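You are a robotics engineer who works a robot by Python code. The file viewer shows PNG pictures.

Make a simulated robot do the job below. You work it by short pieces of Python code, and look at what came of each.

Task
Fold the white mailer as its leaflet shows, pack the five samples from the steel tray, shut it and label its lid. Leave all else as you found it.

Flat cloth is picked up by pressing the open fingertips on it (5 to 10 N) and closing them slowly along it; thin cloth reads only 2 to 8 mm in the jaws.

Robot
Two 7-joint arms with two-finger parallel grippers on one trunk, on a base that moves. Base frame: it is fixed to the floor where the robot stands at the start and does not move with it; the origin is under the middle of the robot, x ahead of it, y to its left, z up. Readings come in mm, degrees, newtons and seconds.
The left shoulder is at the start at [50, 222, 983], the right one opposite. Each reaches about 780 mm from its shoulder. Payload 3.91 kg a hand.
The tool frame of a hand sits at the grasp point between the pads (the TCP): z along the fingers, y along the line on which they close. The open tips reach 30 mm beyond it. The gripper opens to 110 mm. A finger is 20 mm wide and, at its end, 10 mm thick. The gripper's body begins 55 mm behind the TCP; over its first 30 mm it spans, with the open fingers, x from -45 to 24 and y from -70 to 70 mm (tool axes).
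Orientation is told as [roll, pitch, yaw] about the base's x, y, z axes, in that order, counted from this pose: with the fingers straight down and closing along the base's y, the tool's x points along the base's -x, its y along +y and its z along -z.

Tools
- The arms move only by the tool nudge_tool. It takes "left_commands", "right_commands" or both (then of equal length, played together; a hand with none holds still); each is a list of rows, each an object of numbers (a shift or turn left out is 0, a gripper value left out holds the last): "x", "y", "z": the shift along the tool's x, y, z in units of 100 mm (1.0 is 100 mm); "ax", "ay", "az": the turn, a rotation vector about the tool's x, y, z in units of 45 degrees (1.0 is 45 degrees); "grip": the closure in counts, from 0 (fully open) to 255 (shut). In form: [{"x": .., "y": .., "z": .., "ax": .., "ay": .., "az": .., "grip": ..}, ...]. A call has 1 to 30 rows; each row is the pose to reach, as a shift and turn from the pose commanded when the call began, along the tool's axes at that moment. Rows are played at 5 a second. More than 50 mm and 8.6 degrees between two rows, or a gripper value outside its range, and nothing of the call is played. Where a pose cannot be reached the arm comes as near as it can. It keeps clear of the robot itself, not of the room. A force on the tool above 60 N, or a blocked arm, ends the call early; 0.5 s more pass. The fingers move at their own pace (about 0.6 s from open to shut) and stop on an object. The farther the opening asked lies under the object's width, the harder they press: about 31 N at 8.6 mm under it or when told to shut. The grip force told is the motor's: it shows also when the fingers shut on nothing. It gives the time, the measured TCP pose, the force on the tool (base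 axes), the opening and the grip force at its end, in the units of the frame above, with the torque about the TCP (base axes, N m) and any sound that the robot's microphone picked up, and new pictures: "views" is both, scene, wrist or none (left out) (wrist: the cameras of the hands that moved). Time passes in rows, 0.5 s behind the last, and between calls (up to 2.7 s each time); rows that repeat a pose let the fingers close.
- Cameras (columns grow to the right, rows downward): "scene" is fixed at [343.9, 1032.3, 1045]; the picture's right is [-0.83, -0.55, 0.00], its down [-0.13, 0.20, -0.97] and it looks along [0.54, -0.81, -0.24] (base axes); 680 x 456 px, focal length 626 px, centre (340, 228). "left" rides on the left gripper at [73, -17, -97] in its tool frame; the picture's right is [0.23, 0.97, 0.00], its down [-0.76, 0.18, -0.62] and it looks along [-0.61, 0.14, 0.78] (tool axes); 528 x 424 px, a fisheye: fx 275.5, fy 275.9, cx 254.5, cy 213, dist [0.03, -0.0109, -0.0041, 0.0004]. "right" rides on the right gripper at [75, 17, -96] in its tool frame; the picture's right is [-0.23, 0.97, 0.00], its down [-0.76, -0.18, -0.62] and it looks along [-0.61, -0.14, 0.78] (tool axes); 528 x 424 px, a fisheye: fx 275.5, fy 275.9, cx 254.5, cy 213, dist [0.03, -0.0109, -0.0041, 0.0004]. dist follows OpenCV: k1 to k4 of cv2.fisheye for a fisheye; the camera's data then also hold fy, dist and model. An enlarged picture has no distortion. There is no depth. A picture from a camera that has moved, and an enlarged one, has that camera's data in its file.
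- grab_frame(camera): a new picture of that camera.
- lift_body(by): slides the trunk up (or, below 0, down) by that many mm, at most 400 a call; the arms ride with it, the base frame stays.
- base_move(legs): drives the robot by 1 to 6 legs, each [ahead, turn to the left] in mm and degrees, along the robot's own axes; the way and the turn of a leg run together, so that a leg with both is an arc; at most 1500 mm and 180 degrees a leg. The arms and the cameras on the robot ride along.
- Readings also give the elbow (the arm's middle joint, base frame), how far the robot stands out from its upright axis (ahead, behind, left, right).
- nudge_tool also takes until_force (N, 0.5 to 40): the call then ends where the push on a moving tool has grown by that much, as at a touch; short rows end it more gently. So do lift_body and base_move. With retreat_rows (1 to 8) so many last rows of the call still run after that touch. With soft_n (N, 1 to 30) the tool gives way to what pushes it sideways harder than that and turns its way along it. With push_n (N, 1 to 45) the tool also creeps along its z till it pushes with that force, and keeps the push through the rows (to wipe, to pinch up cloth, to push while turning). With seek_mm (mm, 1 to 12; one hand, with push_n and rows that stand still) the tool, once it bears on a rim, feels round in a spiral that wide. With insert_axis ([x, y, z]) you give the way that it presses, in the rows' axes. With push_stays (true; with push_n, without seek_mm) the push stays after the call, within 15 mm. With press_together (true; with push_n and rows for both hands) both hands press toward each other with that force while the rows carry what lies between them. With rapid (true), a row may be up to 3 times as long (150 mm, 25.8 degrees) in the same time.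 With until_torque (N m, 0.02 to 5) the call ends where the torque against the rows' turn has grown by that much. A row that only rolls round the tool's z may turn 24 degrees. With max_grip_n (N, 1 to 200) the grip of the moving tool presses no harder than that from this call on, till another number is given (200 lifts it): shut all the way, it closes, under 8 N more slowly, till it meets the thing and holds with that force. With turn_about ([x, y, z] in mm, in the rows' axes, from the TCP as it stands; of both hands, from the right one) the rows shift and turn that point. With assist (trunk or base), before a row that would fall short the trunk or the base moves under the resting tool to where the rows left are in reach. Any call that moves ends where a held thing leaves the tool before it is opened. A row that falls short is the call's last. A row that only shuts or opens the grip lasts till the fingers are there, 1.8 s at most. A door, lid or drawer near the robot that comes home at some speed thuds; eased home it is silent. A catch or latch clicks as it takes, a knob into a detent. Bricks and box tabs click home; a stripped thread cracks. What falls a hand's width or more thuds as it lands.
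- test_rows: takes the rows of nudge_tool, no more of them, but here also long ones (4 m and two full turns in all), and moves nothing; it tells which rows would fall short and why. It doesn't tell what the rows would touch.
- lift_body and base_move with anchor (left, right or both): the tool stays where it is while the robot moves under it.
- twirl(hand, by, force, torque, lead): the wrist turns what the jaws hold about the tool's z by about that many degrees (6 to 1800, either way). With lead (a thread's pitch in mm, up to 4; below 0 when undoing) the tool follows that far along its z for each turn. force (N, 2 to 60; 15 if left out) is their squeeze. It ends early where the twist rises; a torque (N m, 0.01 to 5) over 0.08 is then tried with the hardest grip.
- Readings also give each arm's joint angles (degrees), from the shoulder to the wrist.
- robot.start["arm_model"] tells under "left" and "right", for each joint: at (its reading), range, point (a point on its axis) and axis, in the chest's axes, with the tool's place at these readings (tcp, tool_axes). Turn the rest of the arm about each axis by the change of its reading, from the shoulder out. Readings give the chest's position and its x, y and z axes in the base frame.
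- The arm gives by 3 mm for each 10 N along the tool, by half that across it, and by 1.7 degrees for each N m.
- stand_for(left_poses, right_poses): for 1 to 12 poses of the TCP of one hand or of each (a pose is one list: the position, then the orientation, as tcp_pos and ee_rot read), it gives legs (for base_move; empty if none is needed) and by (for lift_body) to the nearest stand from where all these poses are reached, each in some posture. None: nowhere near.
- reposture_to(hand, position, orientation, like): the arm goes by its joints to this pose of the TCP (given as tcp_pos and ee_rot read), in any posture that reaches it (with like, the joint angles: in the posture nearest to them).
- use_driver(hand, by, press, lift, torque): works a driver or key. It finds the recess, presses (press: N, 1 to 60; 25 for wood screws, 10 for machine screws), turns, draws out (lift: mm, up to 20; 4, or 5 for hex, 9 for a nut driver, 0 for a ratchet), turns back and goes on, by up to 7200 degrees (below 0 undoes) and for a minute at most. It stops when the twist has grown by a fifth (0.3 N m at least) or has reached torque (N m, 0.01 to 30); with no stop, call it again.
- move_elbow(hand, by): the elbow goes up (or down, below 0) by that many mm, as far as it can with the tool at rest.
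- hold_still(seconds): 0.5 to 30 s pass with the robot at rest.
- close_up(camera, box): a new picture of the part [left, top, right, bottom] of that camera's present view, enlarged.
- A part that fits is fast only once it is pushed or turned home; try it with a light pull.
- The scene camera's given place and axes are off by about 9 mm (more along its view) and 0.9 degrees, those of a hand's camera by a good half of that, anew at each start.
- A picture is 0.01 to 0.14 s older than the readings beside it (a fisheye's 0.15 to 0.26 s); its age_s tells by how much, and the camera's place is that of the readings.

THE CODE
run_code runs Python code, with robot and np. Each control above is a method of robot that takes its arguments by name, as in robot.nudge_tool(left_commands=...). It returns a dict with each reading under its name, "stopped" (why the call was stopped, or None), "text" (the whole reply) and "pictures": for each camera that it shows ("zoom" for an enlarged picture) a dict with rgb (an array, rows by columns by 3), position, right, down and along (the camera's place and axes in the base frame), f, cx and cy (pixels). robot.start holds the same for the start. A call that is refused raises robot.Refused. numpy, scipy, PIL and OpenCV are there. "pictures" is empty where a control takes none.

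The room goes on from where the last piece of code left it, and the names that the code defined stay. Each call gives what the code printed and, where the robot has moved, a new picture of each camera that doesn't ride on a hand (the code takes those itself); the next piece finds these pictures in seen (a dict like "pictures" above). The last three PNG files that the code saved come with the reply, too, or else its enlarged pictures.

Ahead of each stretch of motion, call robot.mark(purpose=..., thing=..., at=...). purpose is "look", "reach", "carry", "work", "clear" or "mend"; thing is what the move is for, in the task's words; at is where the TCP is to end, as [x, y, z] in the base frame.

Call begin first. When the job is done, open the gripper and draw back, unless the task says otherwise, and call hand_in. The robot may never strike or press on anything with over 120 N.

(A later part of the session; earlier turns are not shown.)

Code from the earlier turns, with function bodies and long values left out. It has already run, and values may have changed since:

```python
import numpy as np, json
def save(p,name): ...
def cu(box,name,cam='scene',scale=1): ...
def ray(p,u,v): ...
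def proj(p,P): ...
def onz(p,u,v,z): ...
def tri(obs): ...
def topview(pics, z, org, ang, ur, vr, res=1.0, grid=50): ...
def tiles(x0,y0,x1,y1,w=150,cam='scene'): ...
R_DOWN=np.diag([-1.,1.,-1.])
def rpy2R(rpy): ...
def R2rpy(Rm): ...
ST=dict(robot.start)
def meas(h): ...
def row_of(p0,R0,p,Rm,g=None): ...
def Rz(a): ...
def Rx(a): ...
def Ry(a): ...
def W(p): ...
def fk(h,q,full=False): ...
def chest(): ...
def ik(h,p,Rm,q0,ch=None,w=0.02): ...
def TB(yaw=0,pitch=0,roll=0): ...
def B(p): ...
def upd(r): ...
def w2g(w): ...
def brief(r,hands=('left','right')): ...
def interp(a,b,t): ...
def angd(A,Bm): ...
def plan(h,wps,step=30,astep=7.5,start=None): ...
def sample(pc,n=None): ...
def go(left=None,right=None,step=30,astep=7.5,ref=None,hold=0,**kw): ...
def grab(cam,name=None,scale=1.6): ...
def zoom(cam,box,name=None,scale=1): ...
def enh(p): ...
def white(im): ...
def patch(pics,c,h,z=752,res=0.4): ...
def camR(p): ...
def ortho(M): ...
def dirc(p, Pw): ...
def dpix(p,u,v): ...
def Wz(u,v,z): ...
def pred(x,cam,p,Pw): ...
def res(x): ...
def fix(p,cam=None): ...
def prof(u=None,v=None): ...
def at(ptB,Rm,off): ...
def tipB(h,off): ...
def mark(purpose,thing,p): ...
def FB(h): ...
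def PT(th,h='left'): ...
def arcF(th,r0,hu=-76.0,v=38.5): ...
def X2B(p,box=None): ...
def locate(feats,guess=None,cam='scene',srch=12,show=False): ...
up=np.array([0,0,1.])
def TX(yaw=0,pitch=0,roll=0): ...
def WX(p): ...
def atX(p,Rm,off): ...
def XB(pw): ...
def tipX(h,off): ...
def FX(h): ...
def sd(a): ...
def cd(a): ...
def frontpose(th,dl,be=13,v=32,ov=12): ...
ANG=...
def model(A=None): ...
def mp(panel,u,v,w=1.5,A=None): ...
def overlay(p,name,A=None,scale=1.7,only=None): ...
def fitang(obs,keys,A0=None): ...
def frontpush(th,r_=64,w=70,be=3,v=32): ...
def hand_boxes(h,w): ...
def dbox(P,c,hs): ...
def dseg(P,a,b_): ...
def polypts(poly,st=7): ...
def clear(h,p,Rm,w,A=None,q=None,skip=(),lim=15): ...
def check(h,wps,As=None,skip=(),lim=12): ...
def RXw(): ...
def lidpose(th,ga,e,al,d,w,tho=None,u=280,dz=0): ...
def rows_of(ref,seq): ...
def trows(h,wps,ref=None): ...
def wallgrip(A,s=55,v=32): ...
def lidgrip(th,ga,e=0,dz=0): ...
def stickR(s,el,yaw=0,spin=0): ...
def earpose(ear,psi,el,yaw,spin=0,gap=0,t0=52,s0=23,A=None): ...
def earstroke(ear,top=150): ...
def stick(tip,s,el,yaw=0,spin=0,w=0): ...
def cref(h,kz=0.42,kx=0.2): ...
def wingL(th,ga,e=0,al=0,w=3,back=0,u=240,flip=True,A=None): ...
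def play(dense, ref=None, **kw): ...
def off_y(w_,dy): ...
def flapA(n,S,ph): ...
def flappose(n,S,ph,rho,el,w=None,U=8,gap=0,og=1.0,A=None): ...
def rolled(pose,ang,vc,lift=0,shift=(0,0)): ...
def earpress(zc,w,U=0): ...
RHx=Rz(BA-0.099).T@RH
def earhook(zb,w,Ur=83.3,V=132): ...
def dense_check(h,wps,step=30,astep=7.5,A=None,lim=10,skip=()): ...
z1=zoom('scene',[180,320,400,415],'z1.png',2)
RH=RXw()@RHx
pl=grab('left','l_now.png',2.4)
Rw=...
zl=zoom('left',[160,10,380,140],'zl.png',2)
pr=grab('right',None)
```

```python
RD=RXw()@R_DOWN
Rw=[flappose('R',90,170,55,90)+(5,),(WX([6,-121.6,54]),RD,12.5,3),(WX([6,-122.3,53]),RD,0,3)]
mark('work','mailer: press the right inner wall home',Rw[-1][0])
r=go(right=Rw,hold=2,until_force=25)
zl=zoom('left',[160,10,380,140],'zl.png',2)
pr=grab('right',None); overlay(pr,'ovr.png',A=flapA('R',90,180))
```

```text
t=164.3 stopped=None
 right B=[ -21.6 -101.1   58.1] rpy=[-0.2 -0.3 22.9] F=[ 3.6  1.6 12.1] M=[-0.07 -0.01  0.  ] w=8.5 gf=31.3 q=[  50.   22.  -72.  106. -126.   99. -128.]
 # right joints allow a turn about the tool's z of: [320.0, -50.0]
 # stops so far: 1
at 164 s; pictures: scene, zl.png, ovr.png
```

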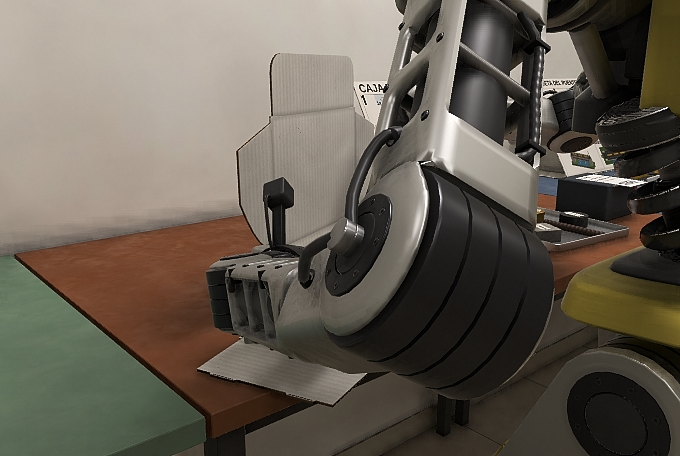

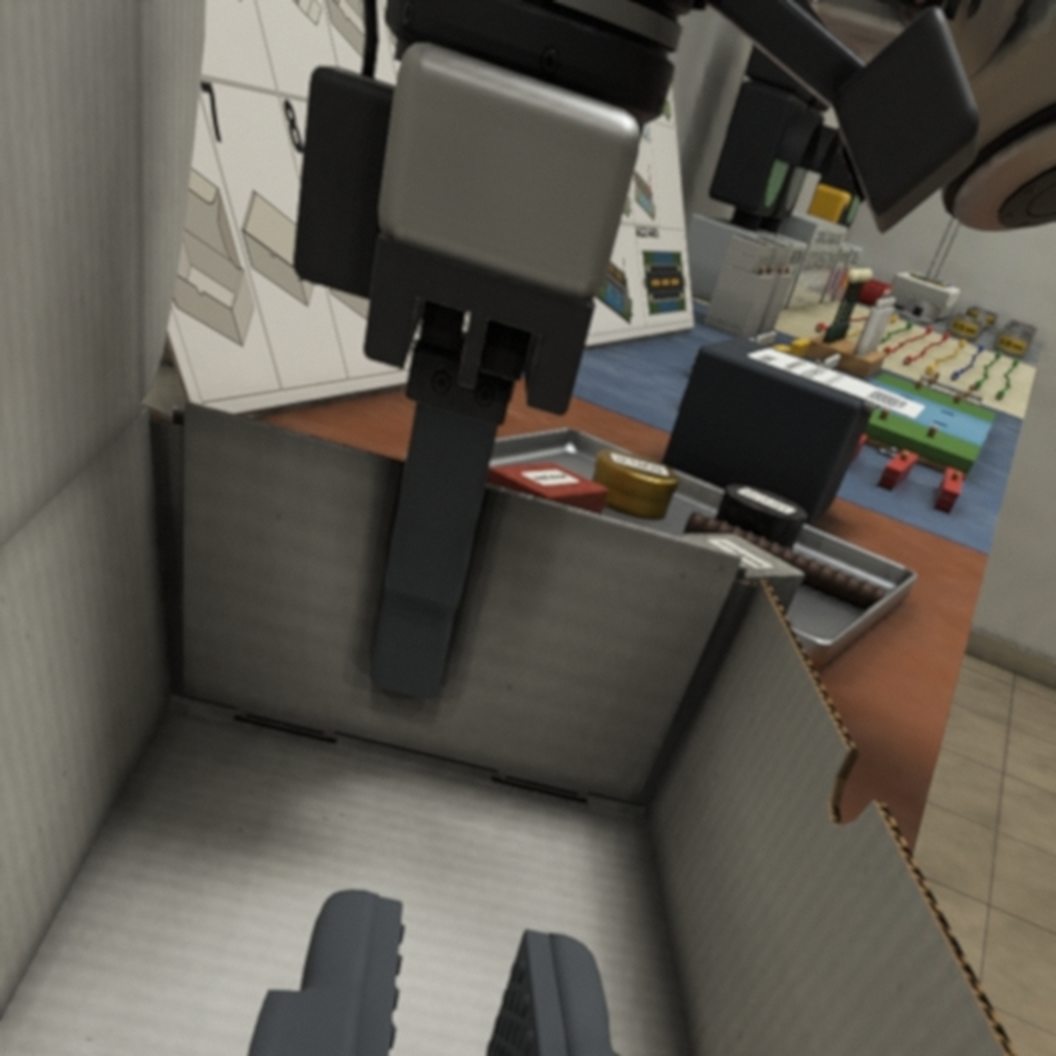

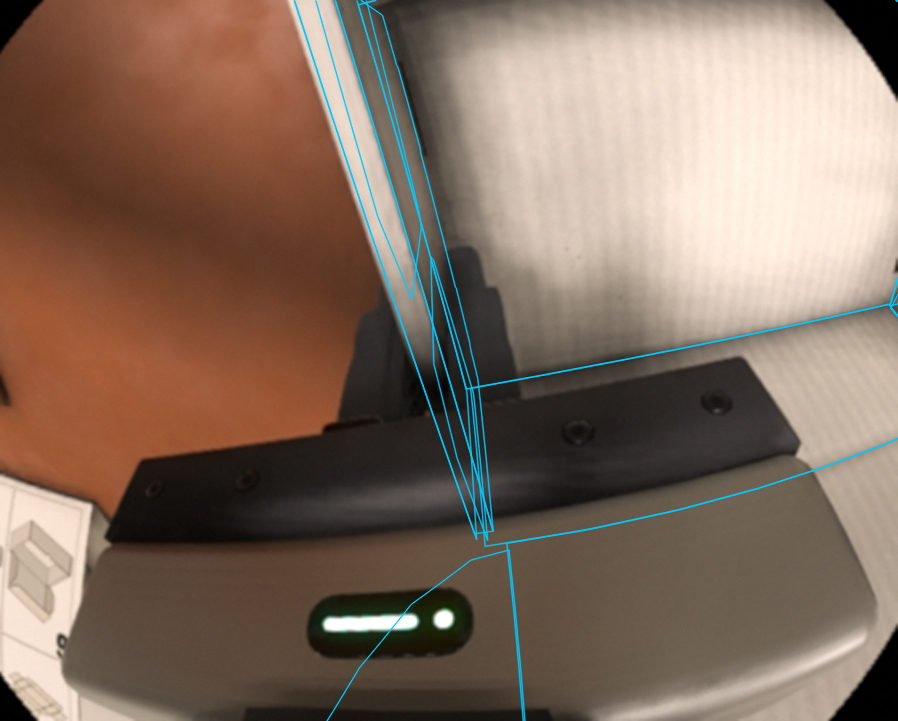

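```python
print(r['text'])
zl=zoom('left',[195,85,315,135],'zl.png',2)
zr=zoom('right',[190,0,300,140],'zr.png',1.6)
```

```text
clock: 164.3
left_tcp_pos: [725.9, 459.9, 828.2]
left_ee_rot: [-0.9, 82.1, 96.8]
left_contact_force: [-3.3, 2.5, 13.9]
left_mean force: [-3.27, 2.14, 13.76]
left_moment: [0.27, 0.03, 0.07]
left_gripper_width: 15.0
left_grip_force: 0.0
left_joint angles: [-39.9, 39.2, 2.4, 117.5, 125.0, -50.5, 75.8]
left_elbow: [462.8, 776.7, 948.3]
right_tcp_pos: [768.8, 218.1, 807.9]
right_ee_rot: [-0.2, -0.3, 7.6]
right_contact_force: [3.9, 0.6, 12.1]
right_mean force: [3.09, 1.11, 12.44]
right_moment: [-0.07, 0.01, 0.0]
right_gripper_width: 8.5
right_grip_force: 31.3
right_joint angles: [50.0, 22.4, -72.4, 105.8, -125.7, 99.2, -128.5]
right_elbow: [608.6, -19.9, 962.9]
right joints allow a turn about the tool's z of: [320.0, -50.0]
trunk travel left (down, up): [-381.0, 101.0]
robot x, y, heading: [432.9, 364.9, -15.6]
stands out: [409.0, 293.0, 480.0, 380.0]
chest position: [431.6, 360.8, 1138.9]
chest axes: [[0.9639, -0.2661, 0.0014], [0.2661, 0.9639, 0.0001], [-0.0014, 0.0003, 1.0]]
stops so far: 1
at 164 s; pictures: zl.png, zr.png
```

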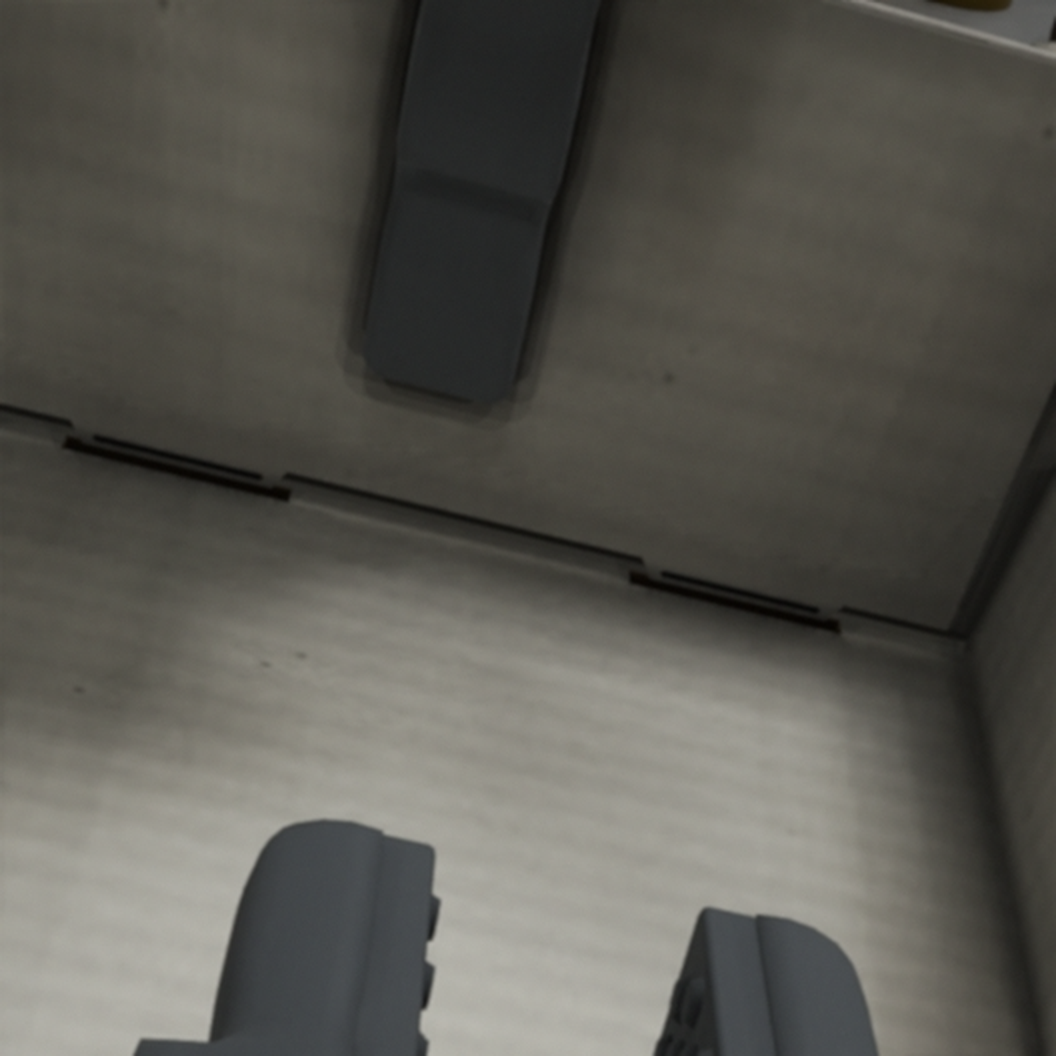

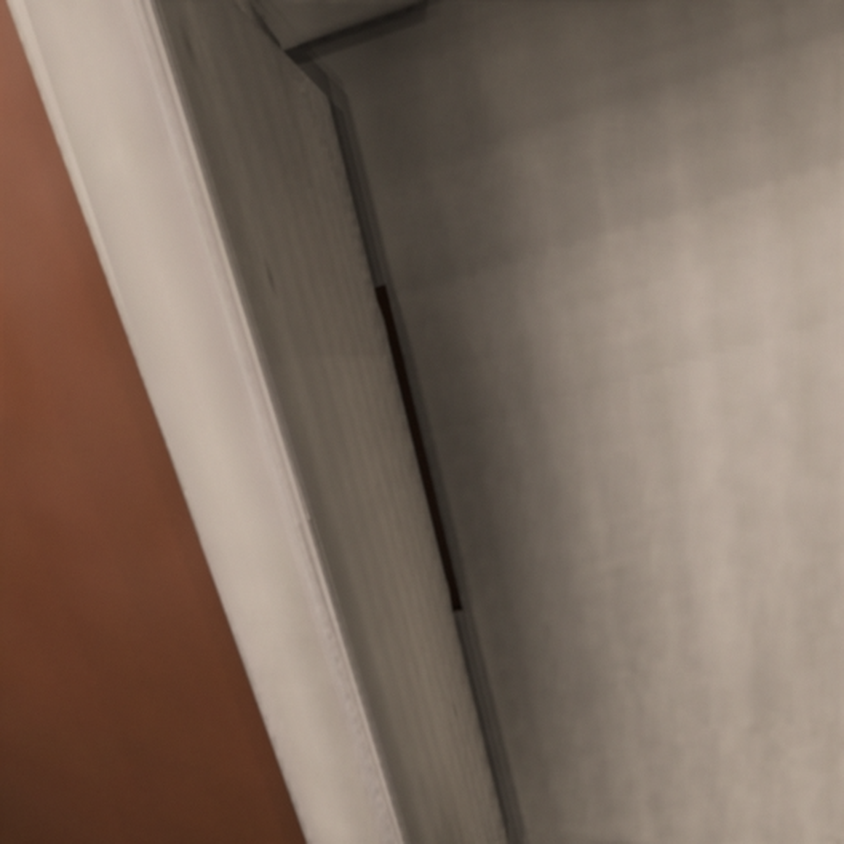

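```python
p0,R0=cref('right')
mark('work','mailer: press the right wall down till its tabs click',p0-up*14)
r=go(right=[(p0-up*14,R0,0,2)],ref={'right':(p0,R0)},until_force=30)
print([l for l in r['text'].split('\n') if 'click' in l or 'sound' in l])
zl=zoom('left',[195,85,315,135],'zl.png',2)
```

```text
t=166.4 stopped=stopped in row 7 (right hand): the force on the tool changed by as much as was asked; the commanded pose now lies on the row's line, as far along as the tool got
 right B=[ -20.6 -100.9   57.8] rpy=[-0.1 -0.4 22.8] F=[ 0.2 -1.1  2.1] M=[ 0.09 -0.18 -0.03] w=8.5 gf=30.7 q=[  50.   22.  -72.  106. -126.  100. -129.]
 # right joints allow a turn about the tool's z of: [310.0, -50.0]
 # stops so far: 1
 # stopped in row 7 (right hand): the force on the tool changed by as much as was asked; the commanded pose now lies on the row's line, as far along as the tool got
[]
at 166 s; pictures: scene, zl.png
```

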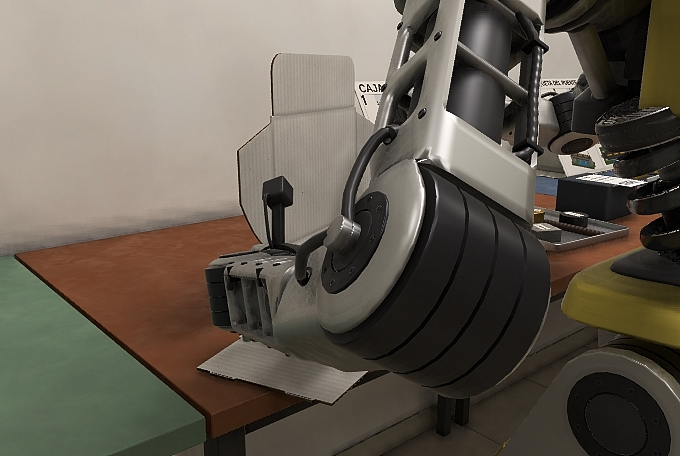

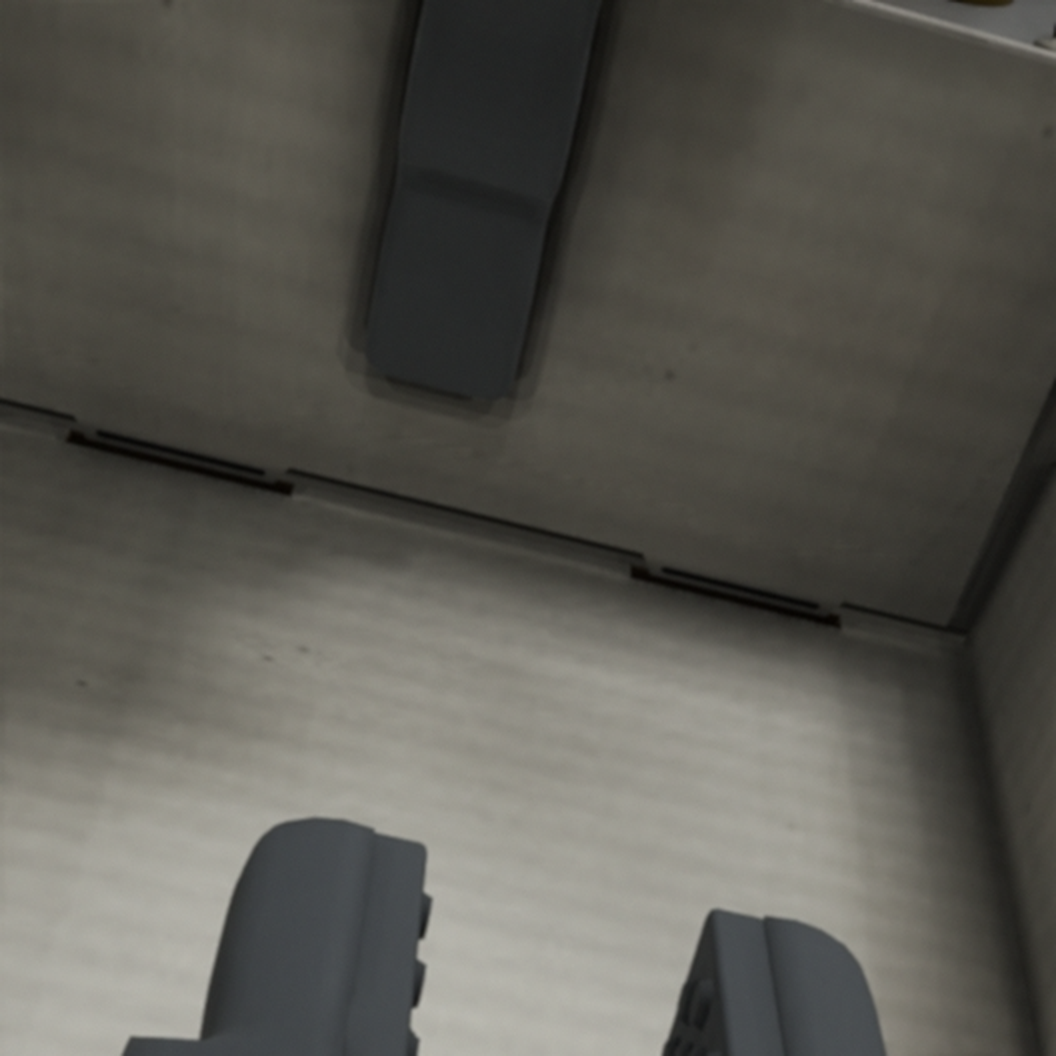

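```python
brief(r,('left',))
p0,R0=meas('right')
mark('work','mailer: press the right wall down till its tabs click',p0-up*18)
r=go(right=[(p0,R0,0,2),(p0-up*20,R0,0,2.5)],until_force=40,max_grip_n=18)
zl=zoom('left',[195,85,315,135],'zl.png',2)
```

```text
t=166.4 stopped=stopped in row 7 (right hand): the force on the tool changed by as much as was asked; the commanded pose now lies on the row's line, as far along as the tool got
 left B=[-126.3  121.2   79.3] rpy=[ -0.8  81.8 112. ] F=[-1.9  1.3  4.3] M=[ 0.11  0.   -0.01] w=15.7 gf=0.0 q=[-40.  40.   3. 118. 125. -50.  76.]
 # right joints allow a turn about the tool's z of: [310.0, -50.0]
 # stops so far: 1
 # stopped in row 7 (right hand): the force on the tool changed by as much as was asked; the commanded pose now lies on the row's line, as far along as the tool got
t=168.3 stopped=None
 right B=[ -21.5 -100.9   47.7] rpy=[-0.2 -0.7 22.7] F=[ 1.1 -2.4 26.3] M=[-0.01  0.03 -0.01] w=8.8 gf=18.3 q=[  49.   23.  -73.  105. -127.   98. -129.]
 # right joints allow a turn about the tool's z of: [320.0, -50.0]
 # stops so far: 1
at 168 s; pictures: scene, zl.png
```

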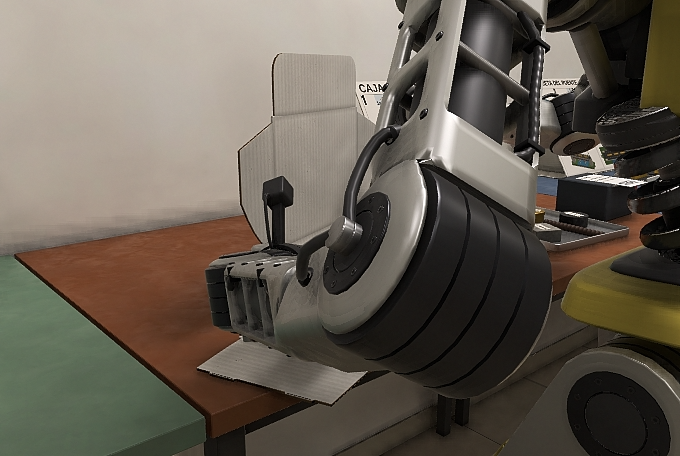

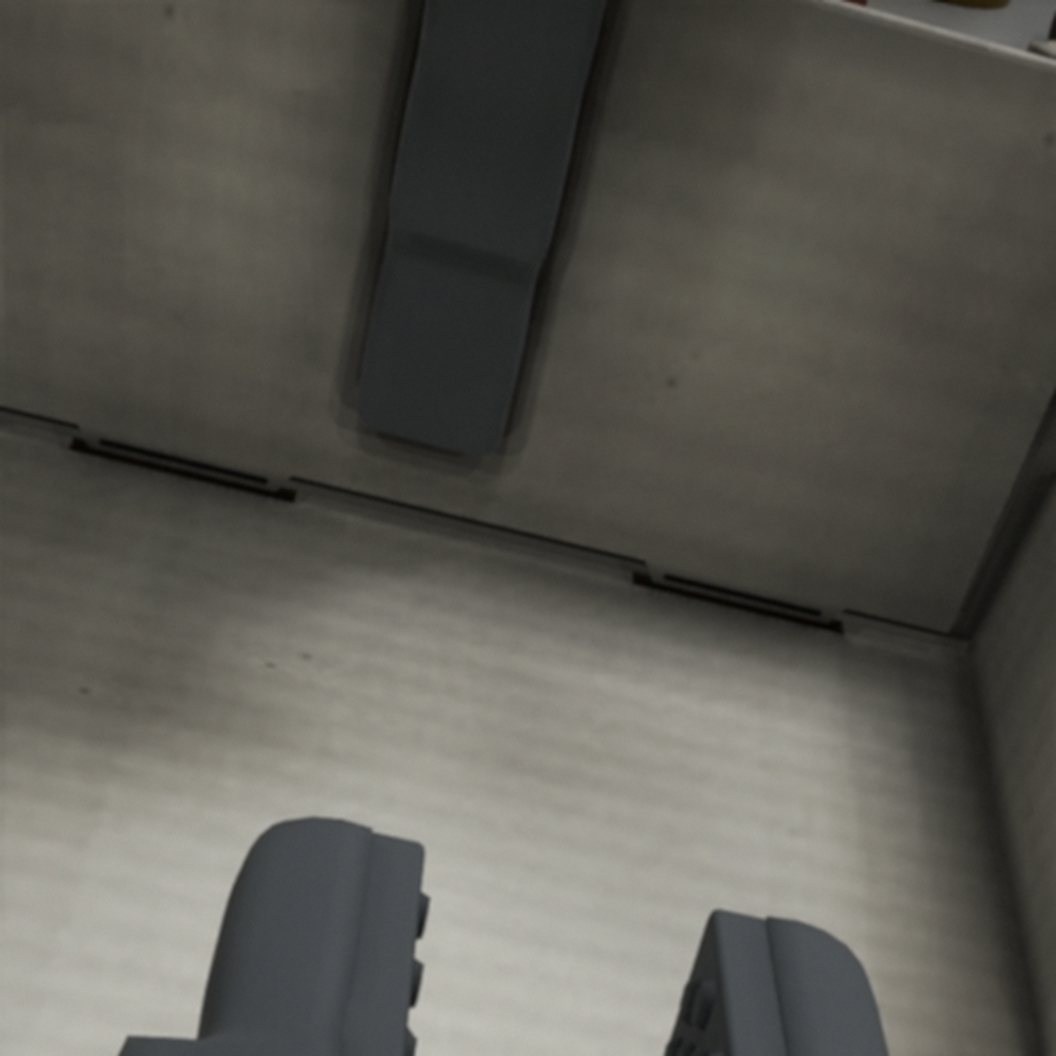

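```python
za=zoom('left',[175,35,225,110],'za.png',1.3)
zb=zoom('left',[295,60,360,135],'zb.png',1.3)
zr=zoom('right',[110,0,260,90],'zr.png',1.3)
```

```text
at 168 s; pictures: za.png, zb.png, zr.png
```

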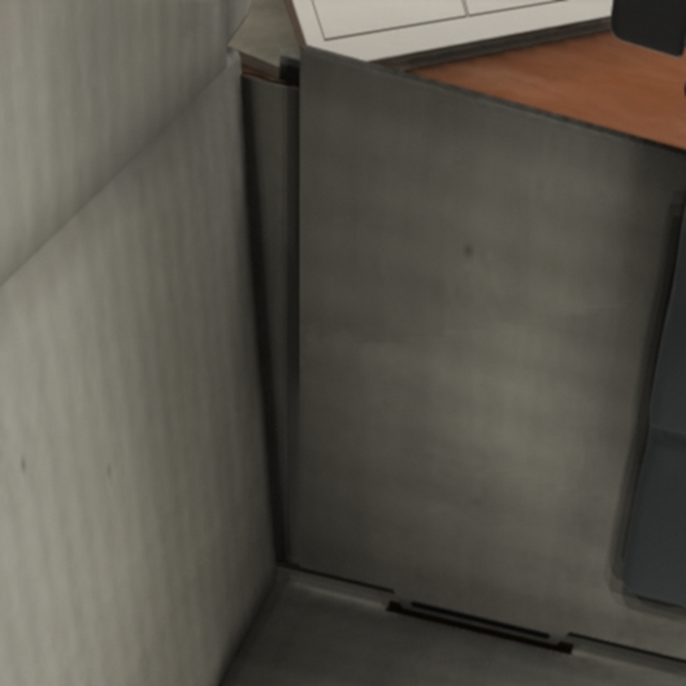

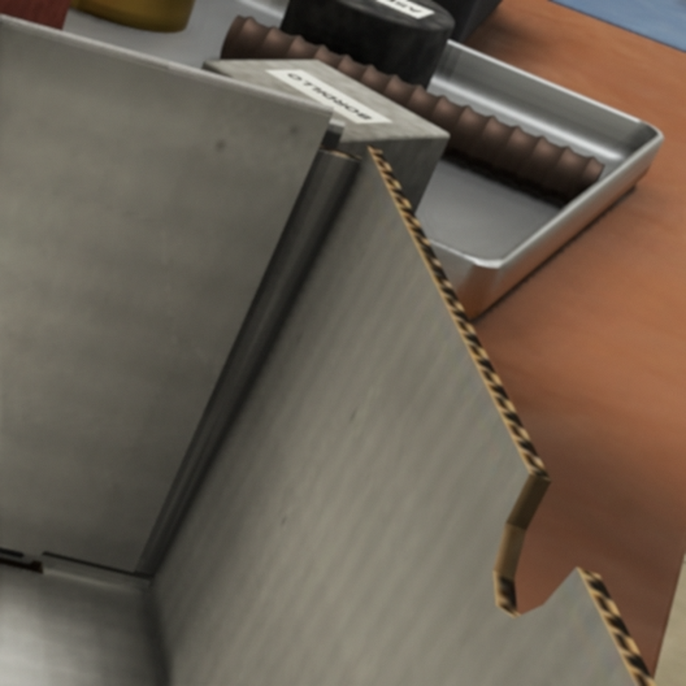

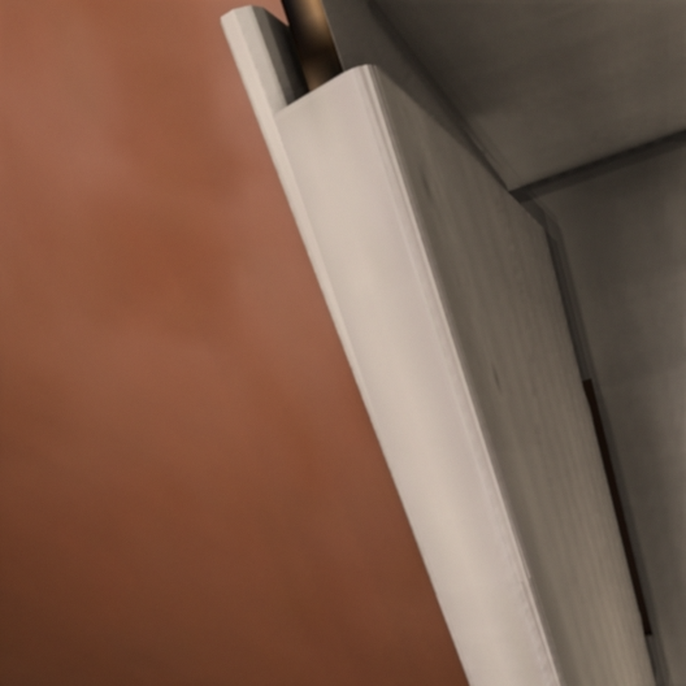

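```python
pR,RR=meas('right'); pL,RL=meas('left'); xL=XB(pL); print(xL)
def Lp(z,w,U): return (WX([U,xL[1],z]),RH,w)
Ld=[Lp(78,15.7,-2),Lp(76,15.7,-2),Lp(74.5,15.7,-2),Lp(73,11.5,-2.3),Lp(71.5,7,-2.6),Lp(70.3,2.5,-2.8),Lp(70.3,2.5,-2.8)]
Rd=[(pR+up*0.3,RR,12.5)]*len(Ld)
mark('work','mailer: hold front and back wall upright by the ears',Ld[-1][0])
r=play({'left':[(p,R,w2g(w)) for p,R,w in Ld],'right':[(p,R,w2g(w)) for p,R,w in Rd]},ref={'left':cref('left'),'right':cref('right')})
zl=zoom('left',[160,10,380,140],'zl.png',2)
overlay(zl,'ov.png',A=dict(flapA('R',90,180),F=90,Bk=90),scale=2)
```

```text
[ -3.2 122.6  79.4]
t=169.8 stopped=None
 left B=[-123.7  122.2   72. ] rpy=[  0.4  81.9 113.3] F=[0.8 2.8 6.4] M=[ 0.13  0.09 -0.04] w=0.8 gf=0.1 q=[-39.  39.   2. 116. 125. -51.  75.]
 right B=[ -22.8 -102.7   48.6] rpy=[-0.6  0.1 22.8] F=[-0.2 -1.  -0.3] M=[-0.09 -0.02  0.  ] w=13.4 gf=2.1 q=[  49.   22.  -73.  105. -127.   99. -129.]
 # left joints allow a turn about the tool's z of: [260.0, -120.0]
 # right joints allow a turn about the tool's z of: [320.0, -50.0]
 # stops so far: 1
at 170 s; pictures: scene, zl.png, ov.png
```

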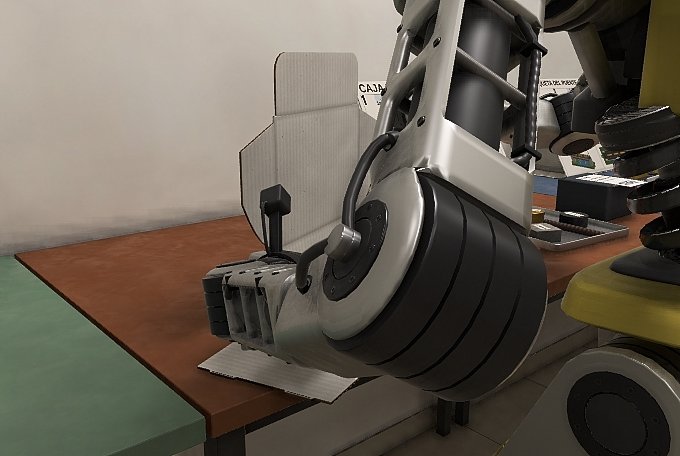

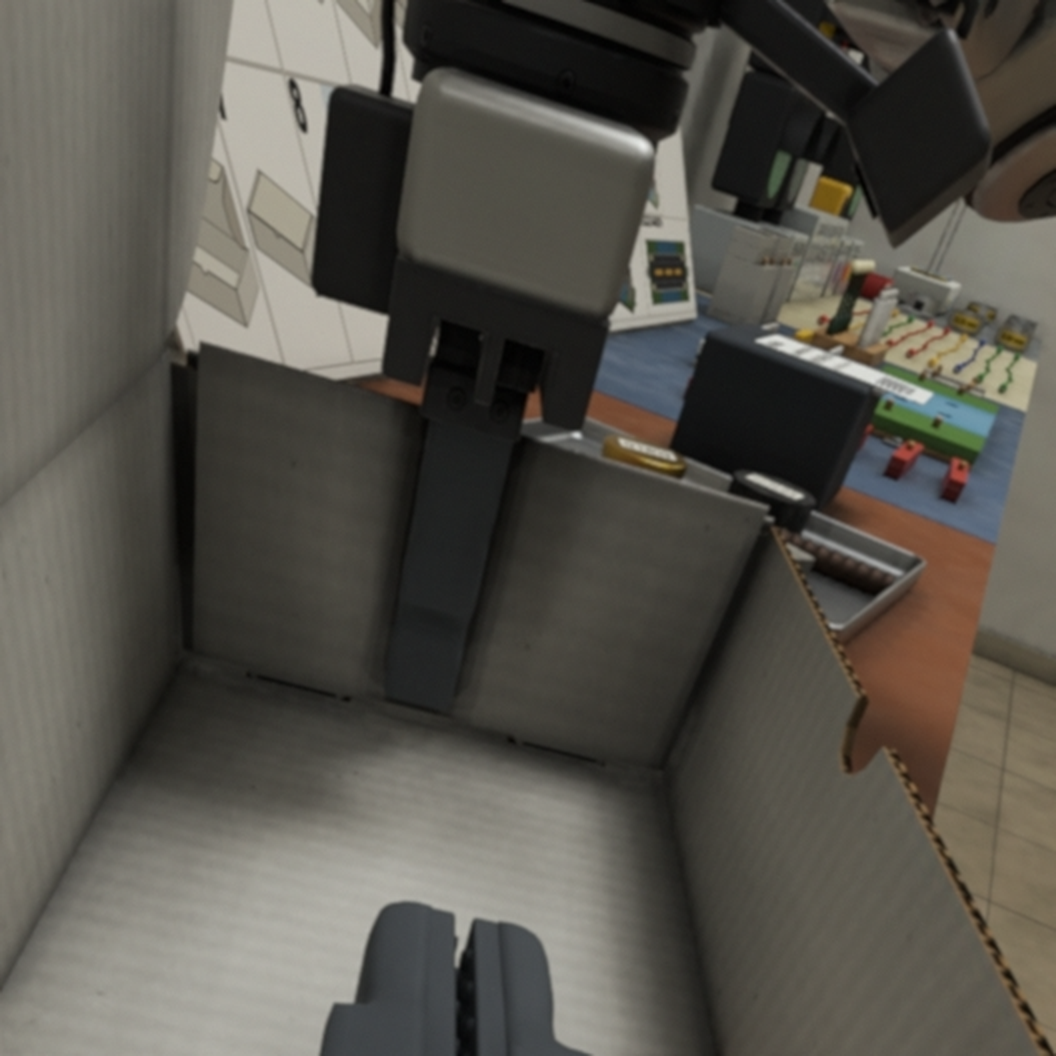

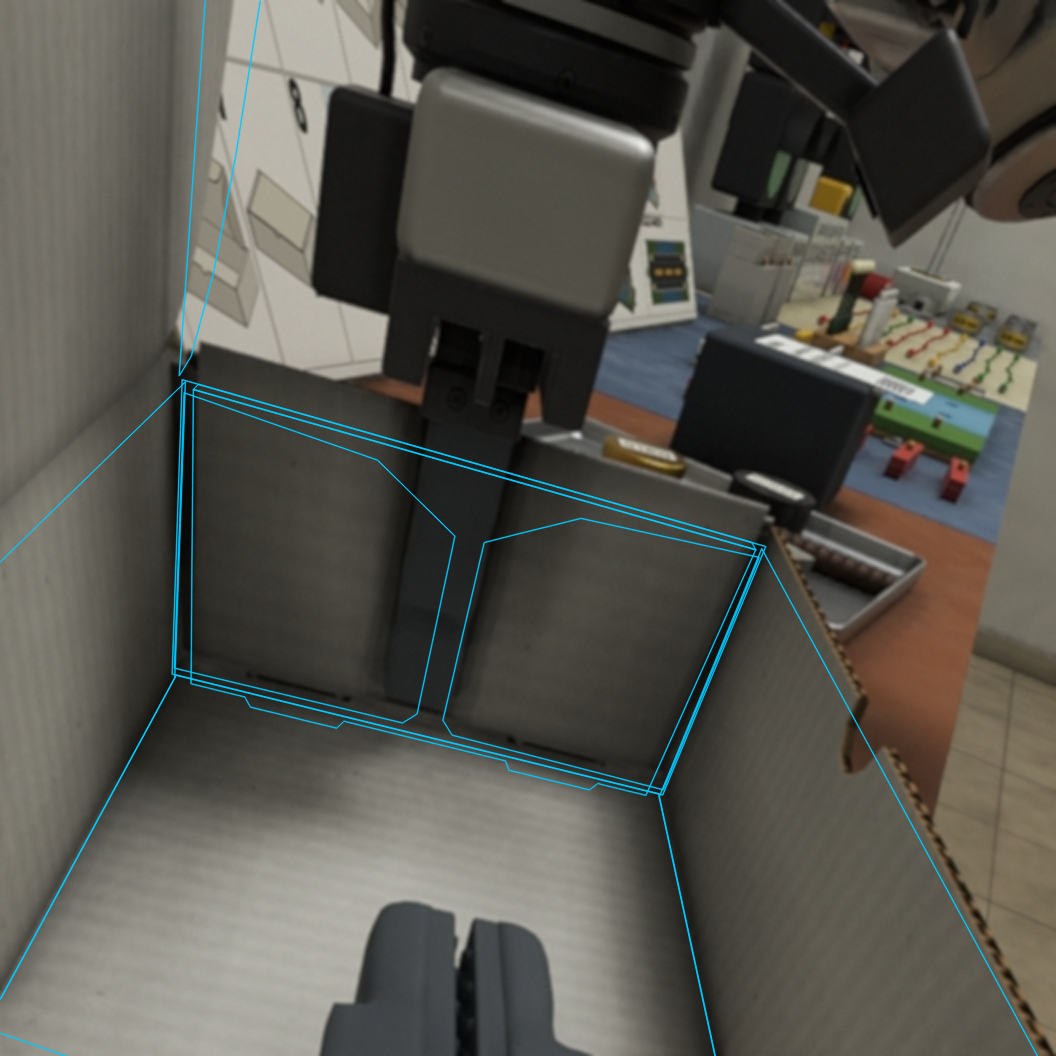

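```python
pR,RR=meas('right'); xR=XB(pR); print(xR)
P=lambda z: WX([xR[0],-122.3,z])
mark('work','mailer: press the right wall down till its tabs click',P(36))
r=go(right=[(P(48),RD,0,1),(P(47.5),RD,0,0.25),(P(26),RD,0,3)],until_force=38,max_grip_n=20)
zl=zoom('left',[195,80,315,130],'zl.png',2)
zl2=zoom('left',[160,10,380,140],'zl2.png',2)
```

```text
[   5.9 -124.3   48.6]
t=173.0 stopped=None
 right B=[ -20.9 -101.9   36.8] rpy=[-0.  -0.3 22.7] F=[-0.3 -9.3 26.3] M=[-0.15  0.06  0.04] w=8.8 gf=18.3 q=[  48.   23.  -74.  104. -128.   96. -129.]
 # right joints allow a turn about the tool's z of: [330.0, -50.0]
 # stops so far: 1
at 173 s; pictures: scene, zl.png, zl2.png
```

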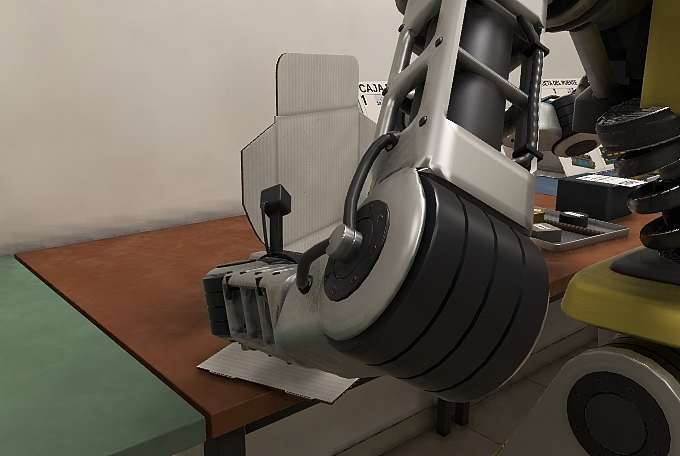

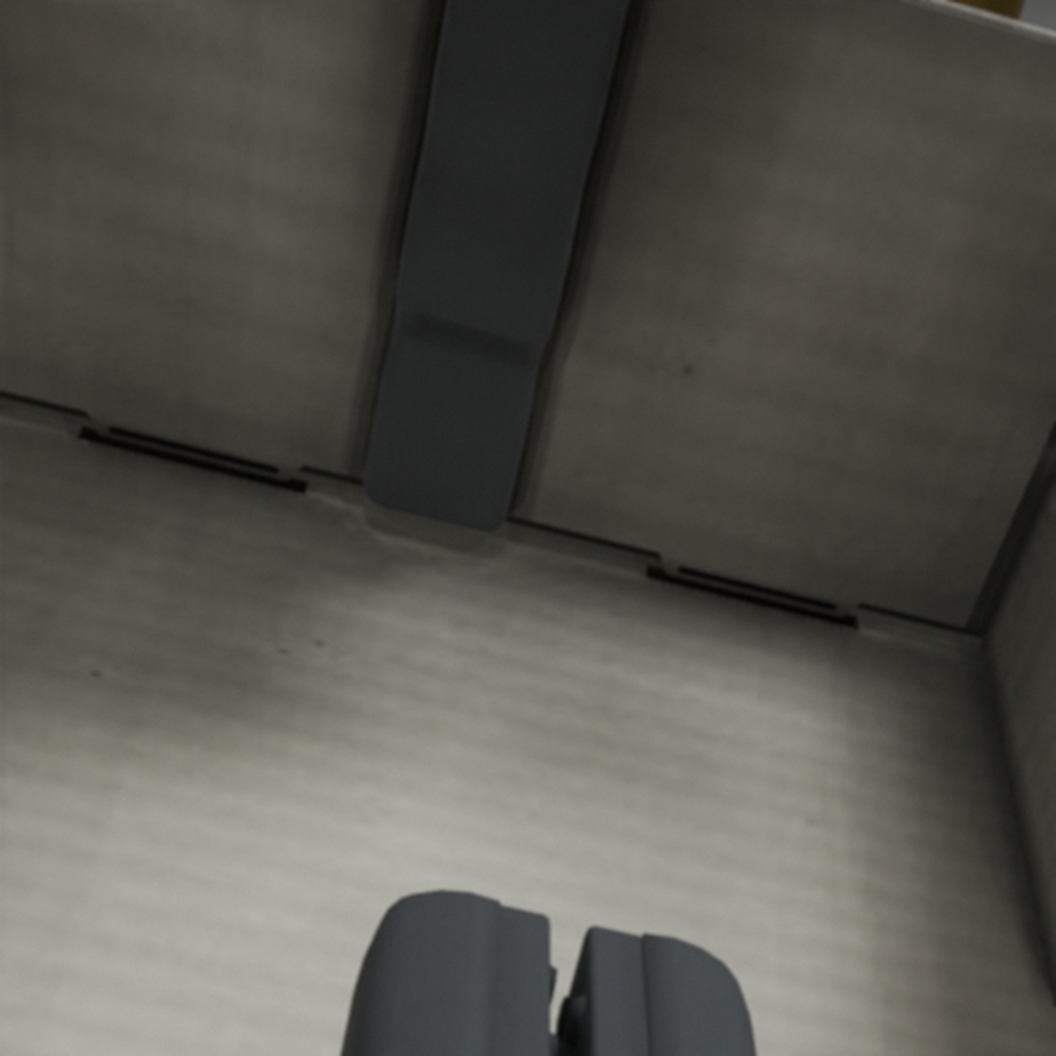

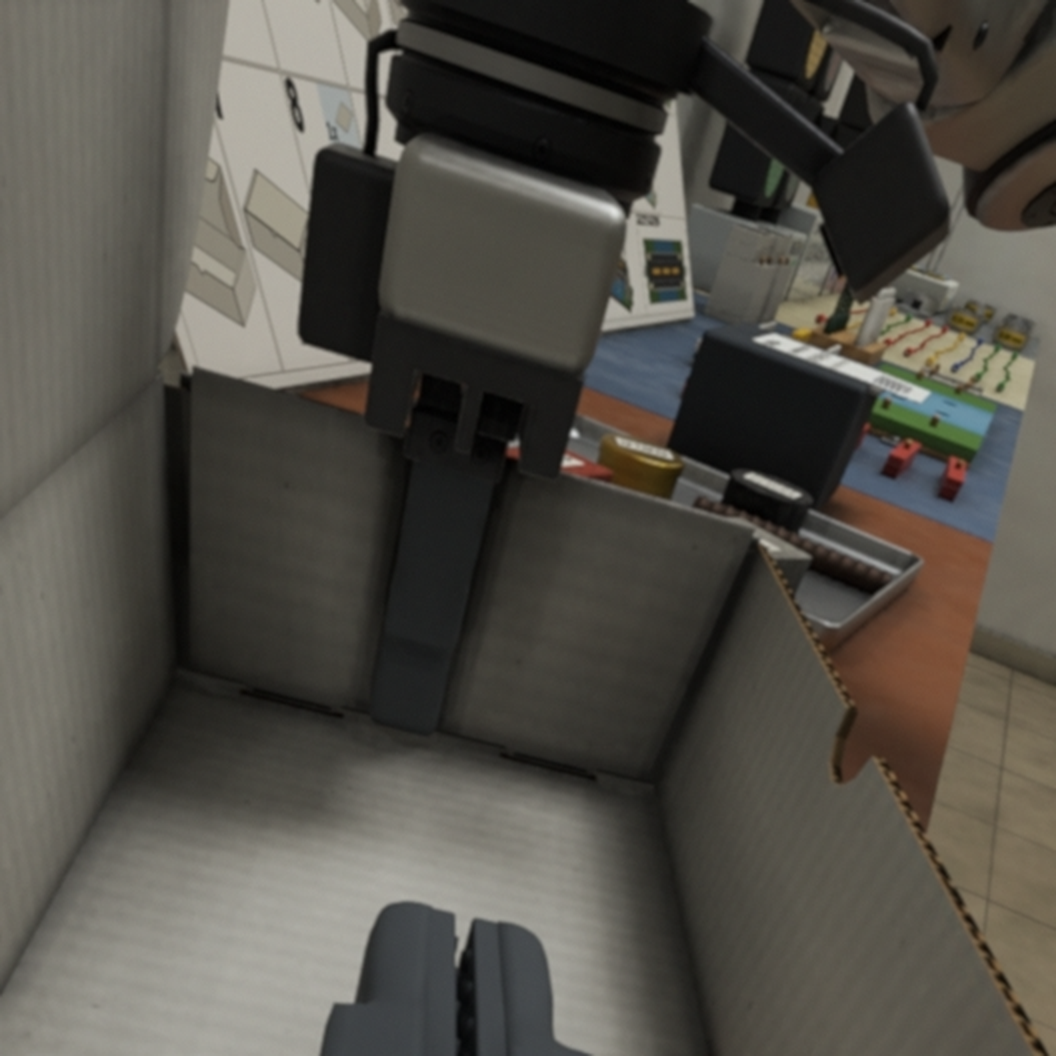

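```python
def palm(n,beta,ztip,w,U=8,dv=0):
    s=1 if n=='L' else -1
    Rm=RXw()@Ry(-beta)@R_DOWN
    return (atX([U,s*122.3+dv,ztip+10*np.sin(np.radians(beta))],Rm,[0,0,30]),Rm,w)
ANG.update(F=88.5,Bk=88,SR=90,r1R=66,r2R=114,eFR=90,eBR=90)
Pw=[palm('R',7,10,13.5,7),palm('R',21,12,13.5),palm('R',21,5,9.5)]
for w in Pw: print(XB(w[0]+w[1]@[24,0,-55]),XB(w[0]+w[1]@[75,17,-96]))
check('right',Pw,lim=20)
print(trows('right',Pw)); brief(r,('left',))
```

```text
[ -27.2 -122.3   92.7] [ -82.8 -105.3  127.1]
[ -44.9 -122.3   86.3] [-107.2 -105.3  106.3]
[ -44.9 -122.3   79.3] [-107.2 -105.3   99.3]
0 [   3. -122.   41.] [  47.   26.  -75.  110. -134.   93. -127.] err 0 {'f+:base': 7, 'f-:base': 8, 'f+:eFR': 5, 'f-:eFR': 5, 'body:eFR': 16, 'f+:eBR': 5, 'f-:eBR': 5, 'f+:SR': 9, 'f-:SR': 2, 'body:SR': 12, 'f+:rR': 3, 'f-:rR': 2, 'body:rR': 9, 'f+:IR': 3, 'f-:IR': 8, 'body:IR': 9, 'f+:table': 10, 'f-:table': 10}
1 [  -3. -122.   44.] [  43.   31.  -77.  120. -149.   86. -122.] err 0 {'f+:base': 9, 'f-:base': 10, 'cam:F': 17, 'f+:eFR': 5, 'f-:eFR': 5, 'body:eFR': 9, 'cam:eFR': 19, 'f+:eBR': 5, 'f-:eBR': 5, 'f+:SR': 9, 'f-:SR': 2, 'body:SR': 6, 'cam:SR': 17, 'f+:rR': 3, 'f-:rR': 2, 'body:rR': 3, 'cam:rR': 16, 'f+:IR': 3, 'f-:IR': 8, 'body:IR': 3, 'cam:IR': 16, 'f+:table': 12, 'f-:table': 12}
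2 [  -3. -122.   37.] [  42.   31.  -78.  119. -150.   85. -122.] err 0 {'f+:base': 2, 'f-:base': 3, 'cam:F': 11, 'f+:eFR': 3, 'f-:eFR': 3, 'body:eFR': 2, 'cam:eFR': 13, 'f+:eBR': 3, 'f-:eBR': 3, 'f+:SR': 7, 'f-:SR': 0, 'body:SR': 0, 'cam:SR': 11, 'f+:rR': 1, 'f-:rR': 0, 'body:rR': -3, 'cam:rR': 10, 'f+:IR': 1, 'f-:IR': 6, 'body:IR': -3, 'cam:IR': 10, 'f+:table': 5, 'f-:table': 5}
every row is in reach
t=173.0 stopped=None
 left B=[-124.5  121.8   72. ] rpy=[  0.1  82.  112.7] F=[0.8 3.3 7.3] M=[ 0.14  0.1  -0.06] w=0.7 gf=0.1 q=[-39.  39.   2. 116. 125. -51.  75.]
 # right joints allow a turn about the tool's z of: [330.0, -50.0]
 # stops so far: 1
at 173 s; pictures: scene
```

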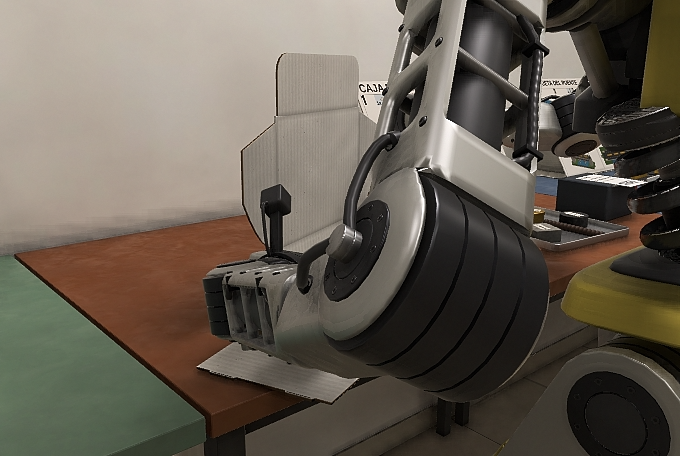

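```python
pR,RR=meas('right')
mark('work','mailer: press the top of the right wall down',palm('R',21,6.5,0,dv=-1.3)[0])
r=go(right=[(pR+up*0.5,RR,13.5,6),palm('R',7,10,13.5,7,-1.3),palm('R',21,13,13.5,dv=-1.3)],astep=6,ref={'right':cref('right')})
r=go(right=[palm('R',21,13,0,dv=-1.3),palm('R',21,12.5,0,dv=-1.3)+(0.2,),palm('R',21,-5,0,dv=-1.3)+(2.5,)],until_force=34,max_grip_n=9)
print(XB(meas('right')[0]+meas('right')[1]@[24,0,-55]),tipX('right',[10,0,30]))
zl=zoom('left',[195,80,315,130],'zl.png',2)
zl2=zoom('left',[160,10,380,140],'zl2.png',2)
```

```text
t=174.9 stopped=None
 right B=[ -32.9 -106.2   44.9] rpy=[  0.4 -20.4  22.4] F=[ 0.4 -1.9  0.1] M=[-0.08  0.01  0.  ] w=13.7 gf=2.1 q=[  43.   32.  -77.  121. -148.   86. -122.]
 # right joints allow a turn about the tool's z of: [320.0, -110.0]
 # stops so far: 1
t=177.3 stopped=None
 right B=[ -30.8 -104.    39.3] rpy=[ -0.3 -21.3  23.1] F=[-1.  -7.2 28.7] M=[-0.29  0.51 -0.09] w=9.3 gf=6.6 q=[  42.   31.  -78.  119. -150.   85. -122.]
 # right joints allow a turn about the tool's z of: [310.0, -110.0]
 # stops so far: 1
[ -44.4 -122.3   81.8] [  -0.5 -122.5    7.7]
at 179 s; pictures: scene, zl.png, zl2.png
```

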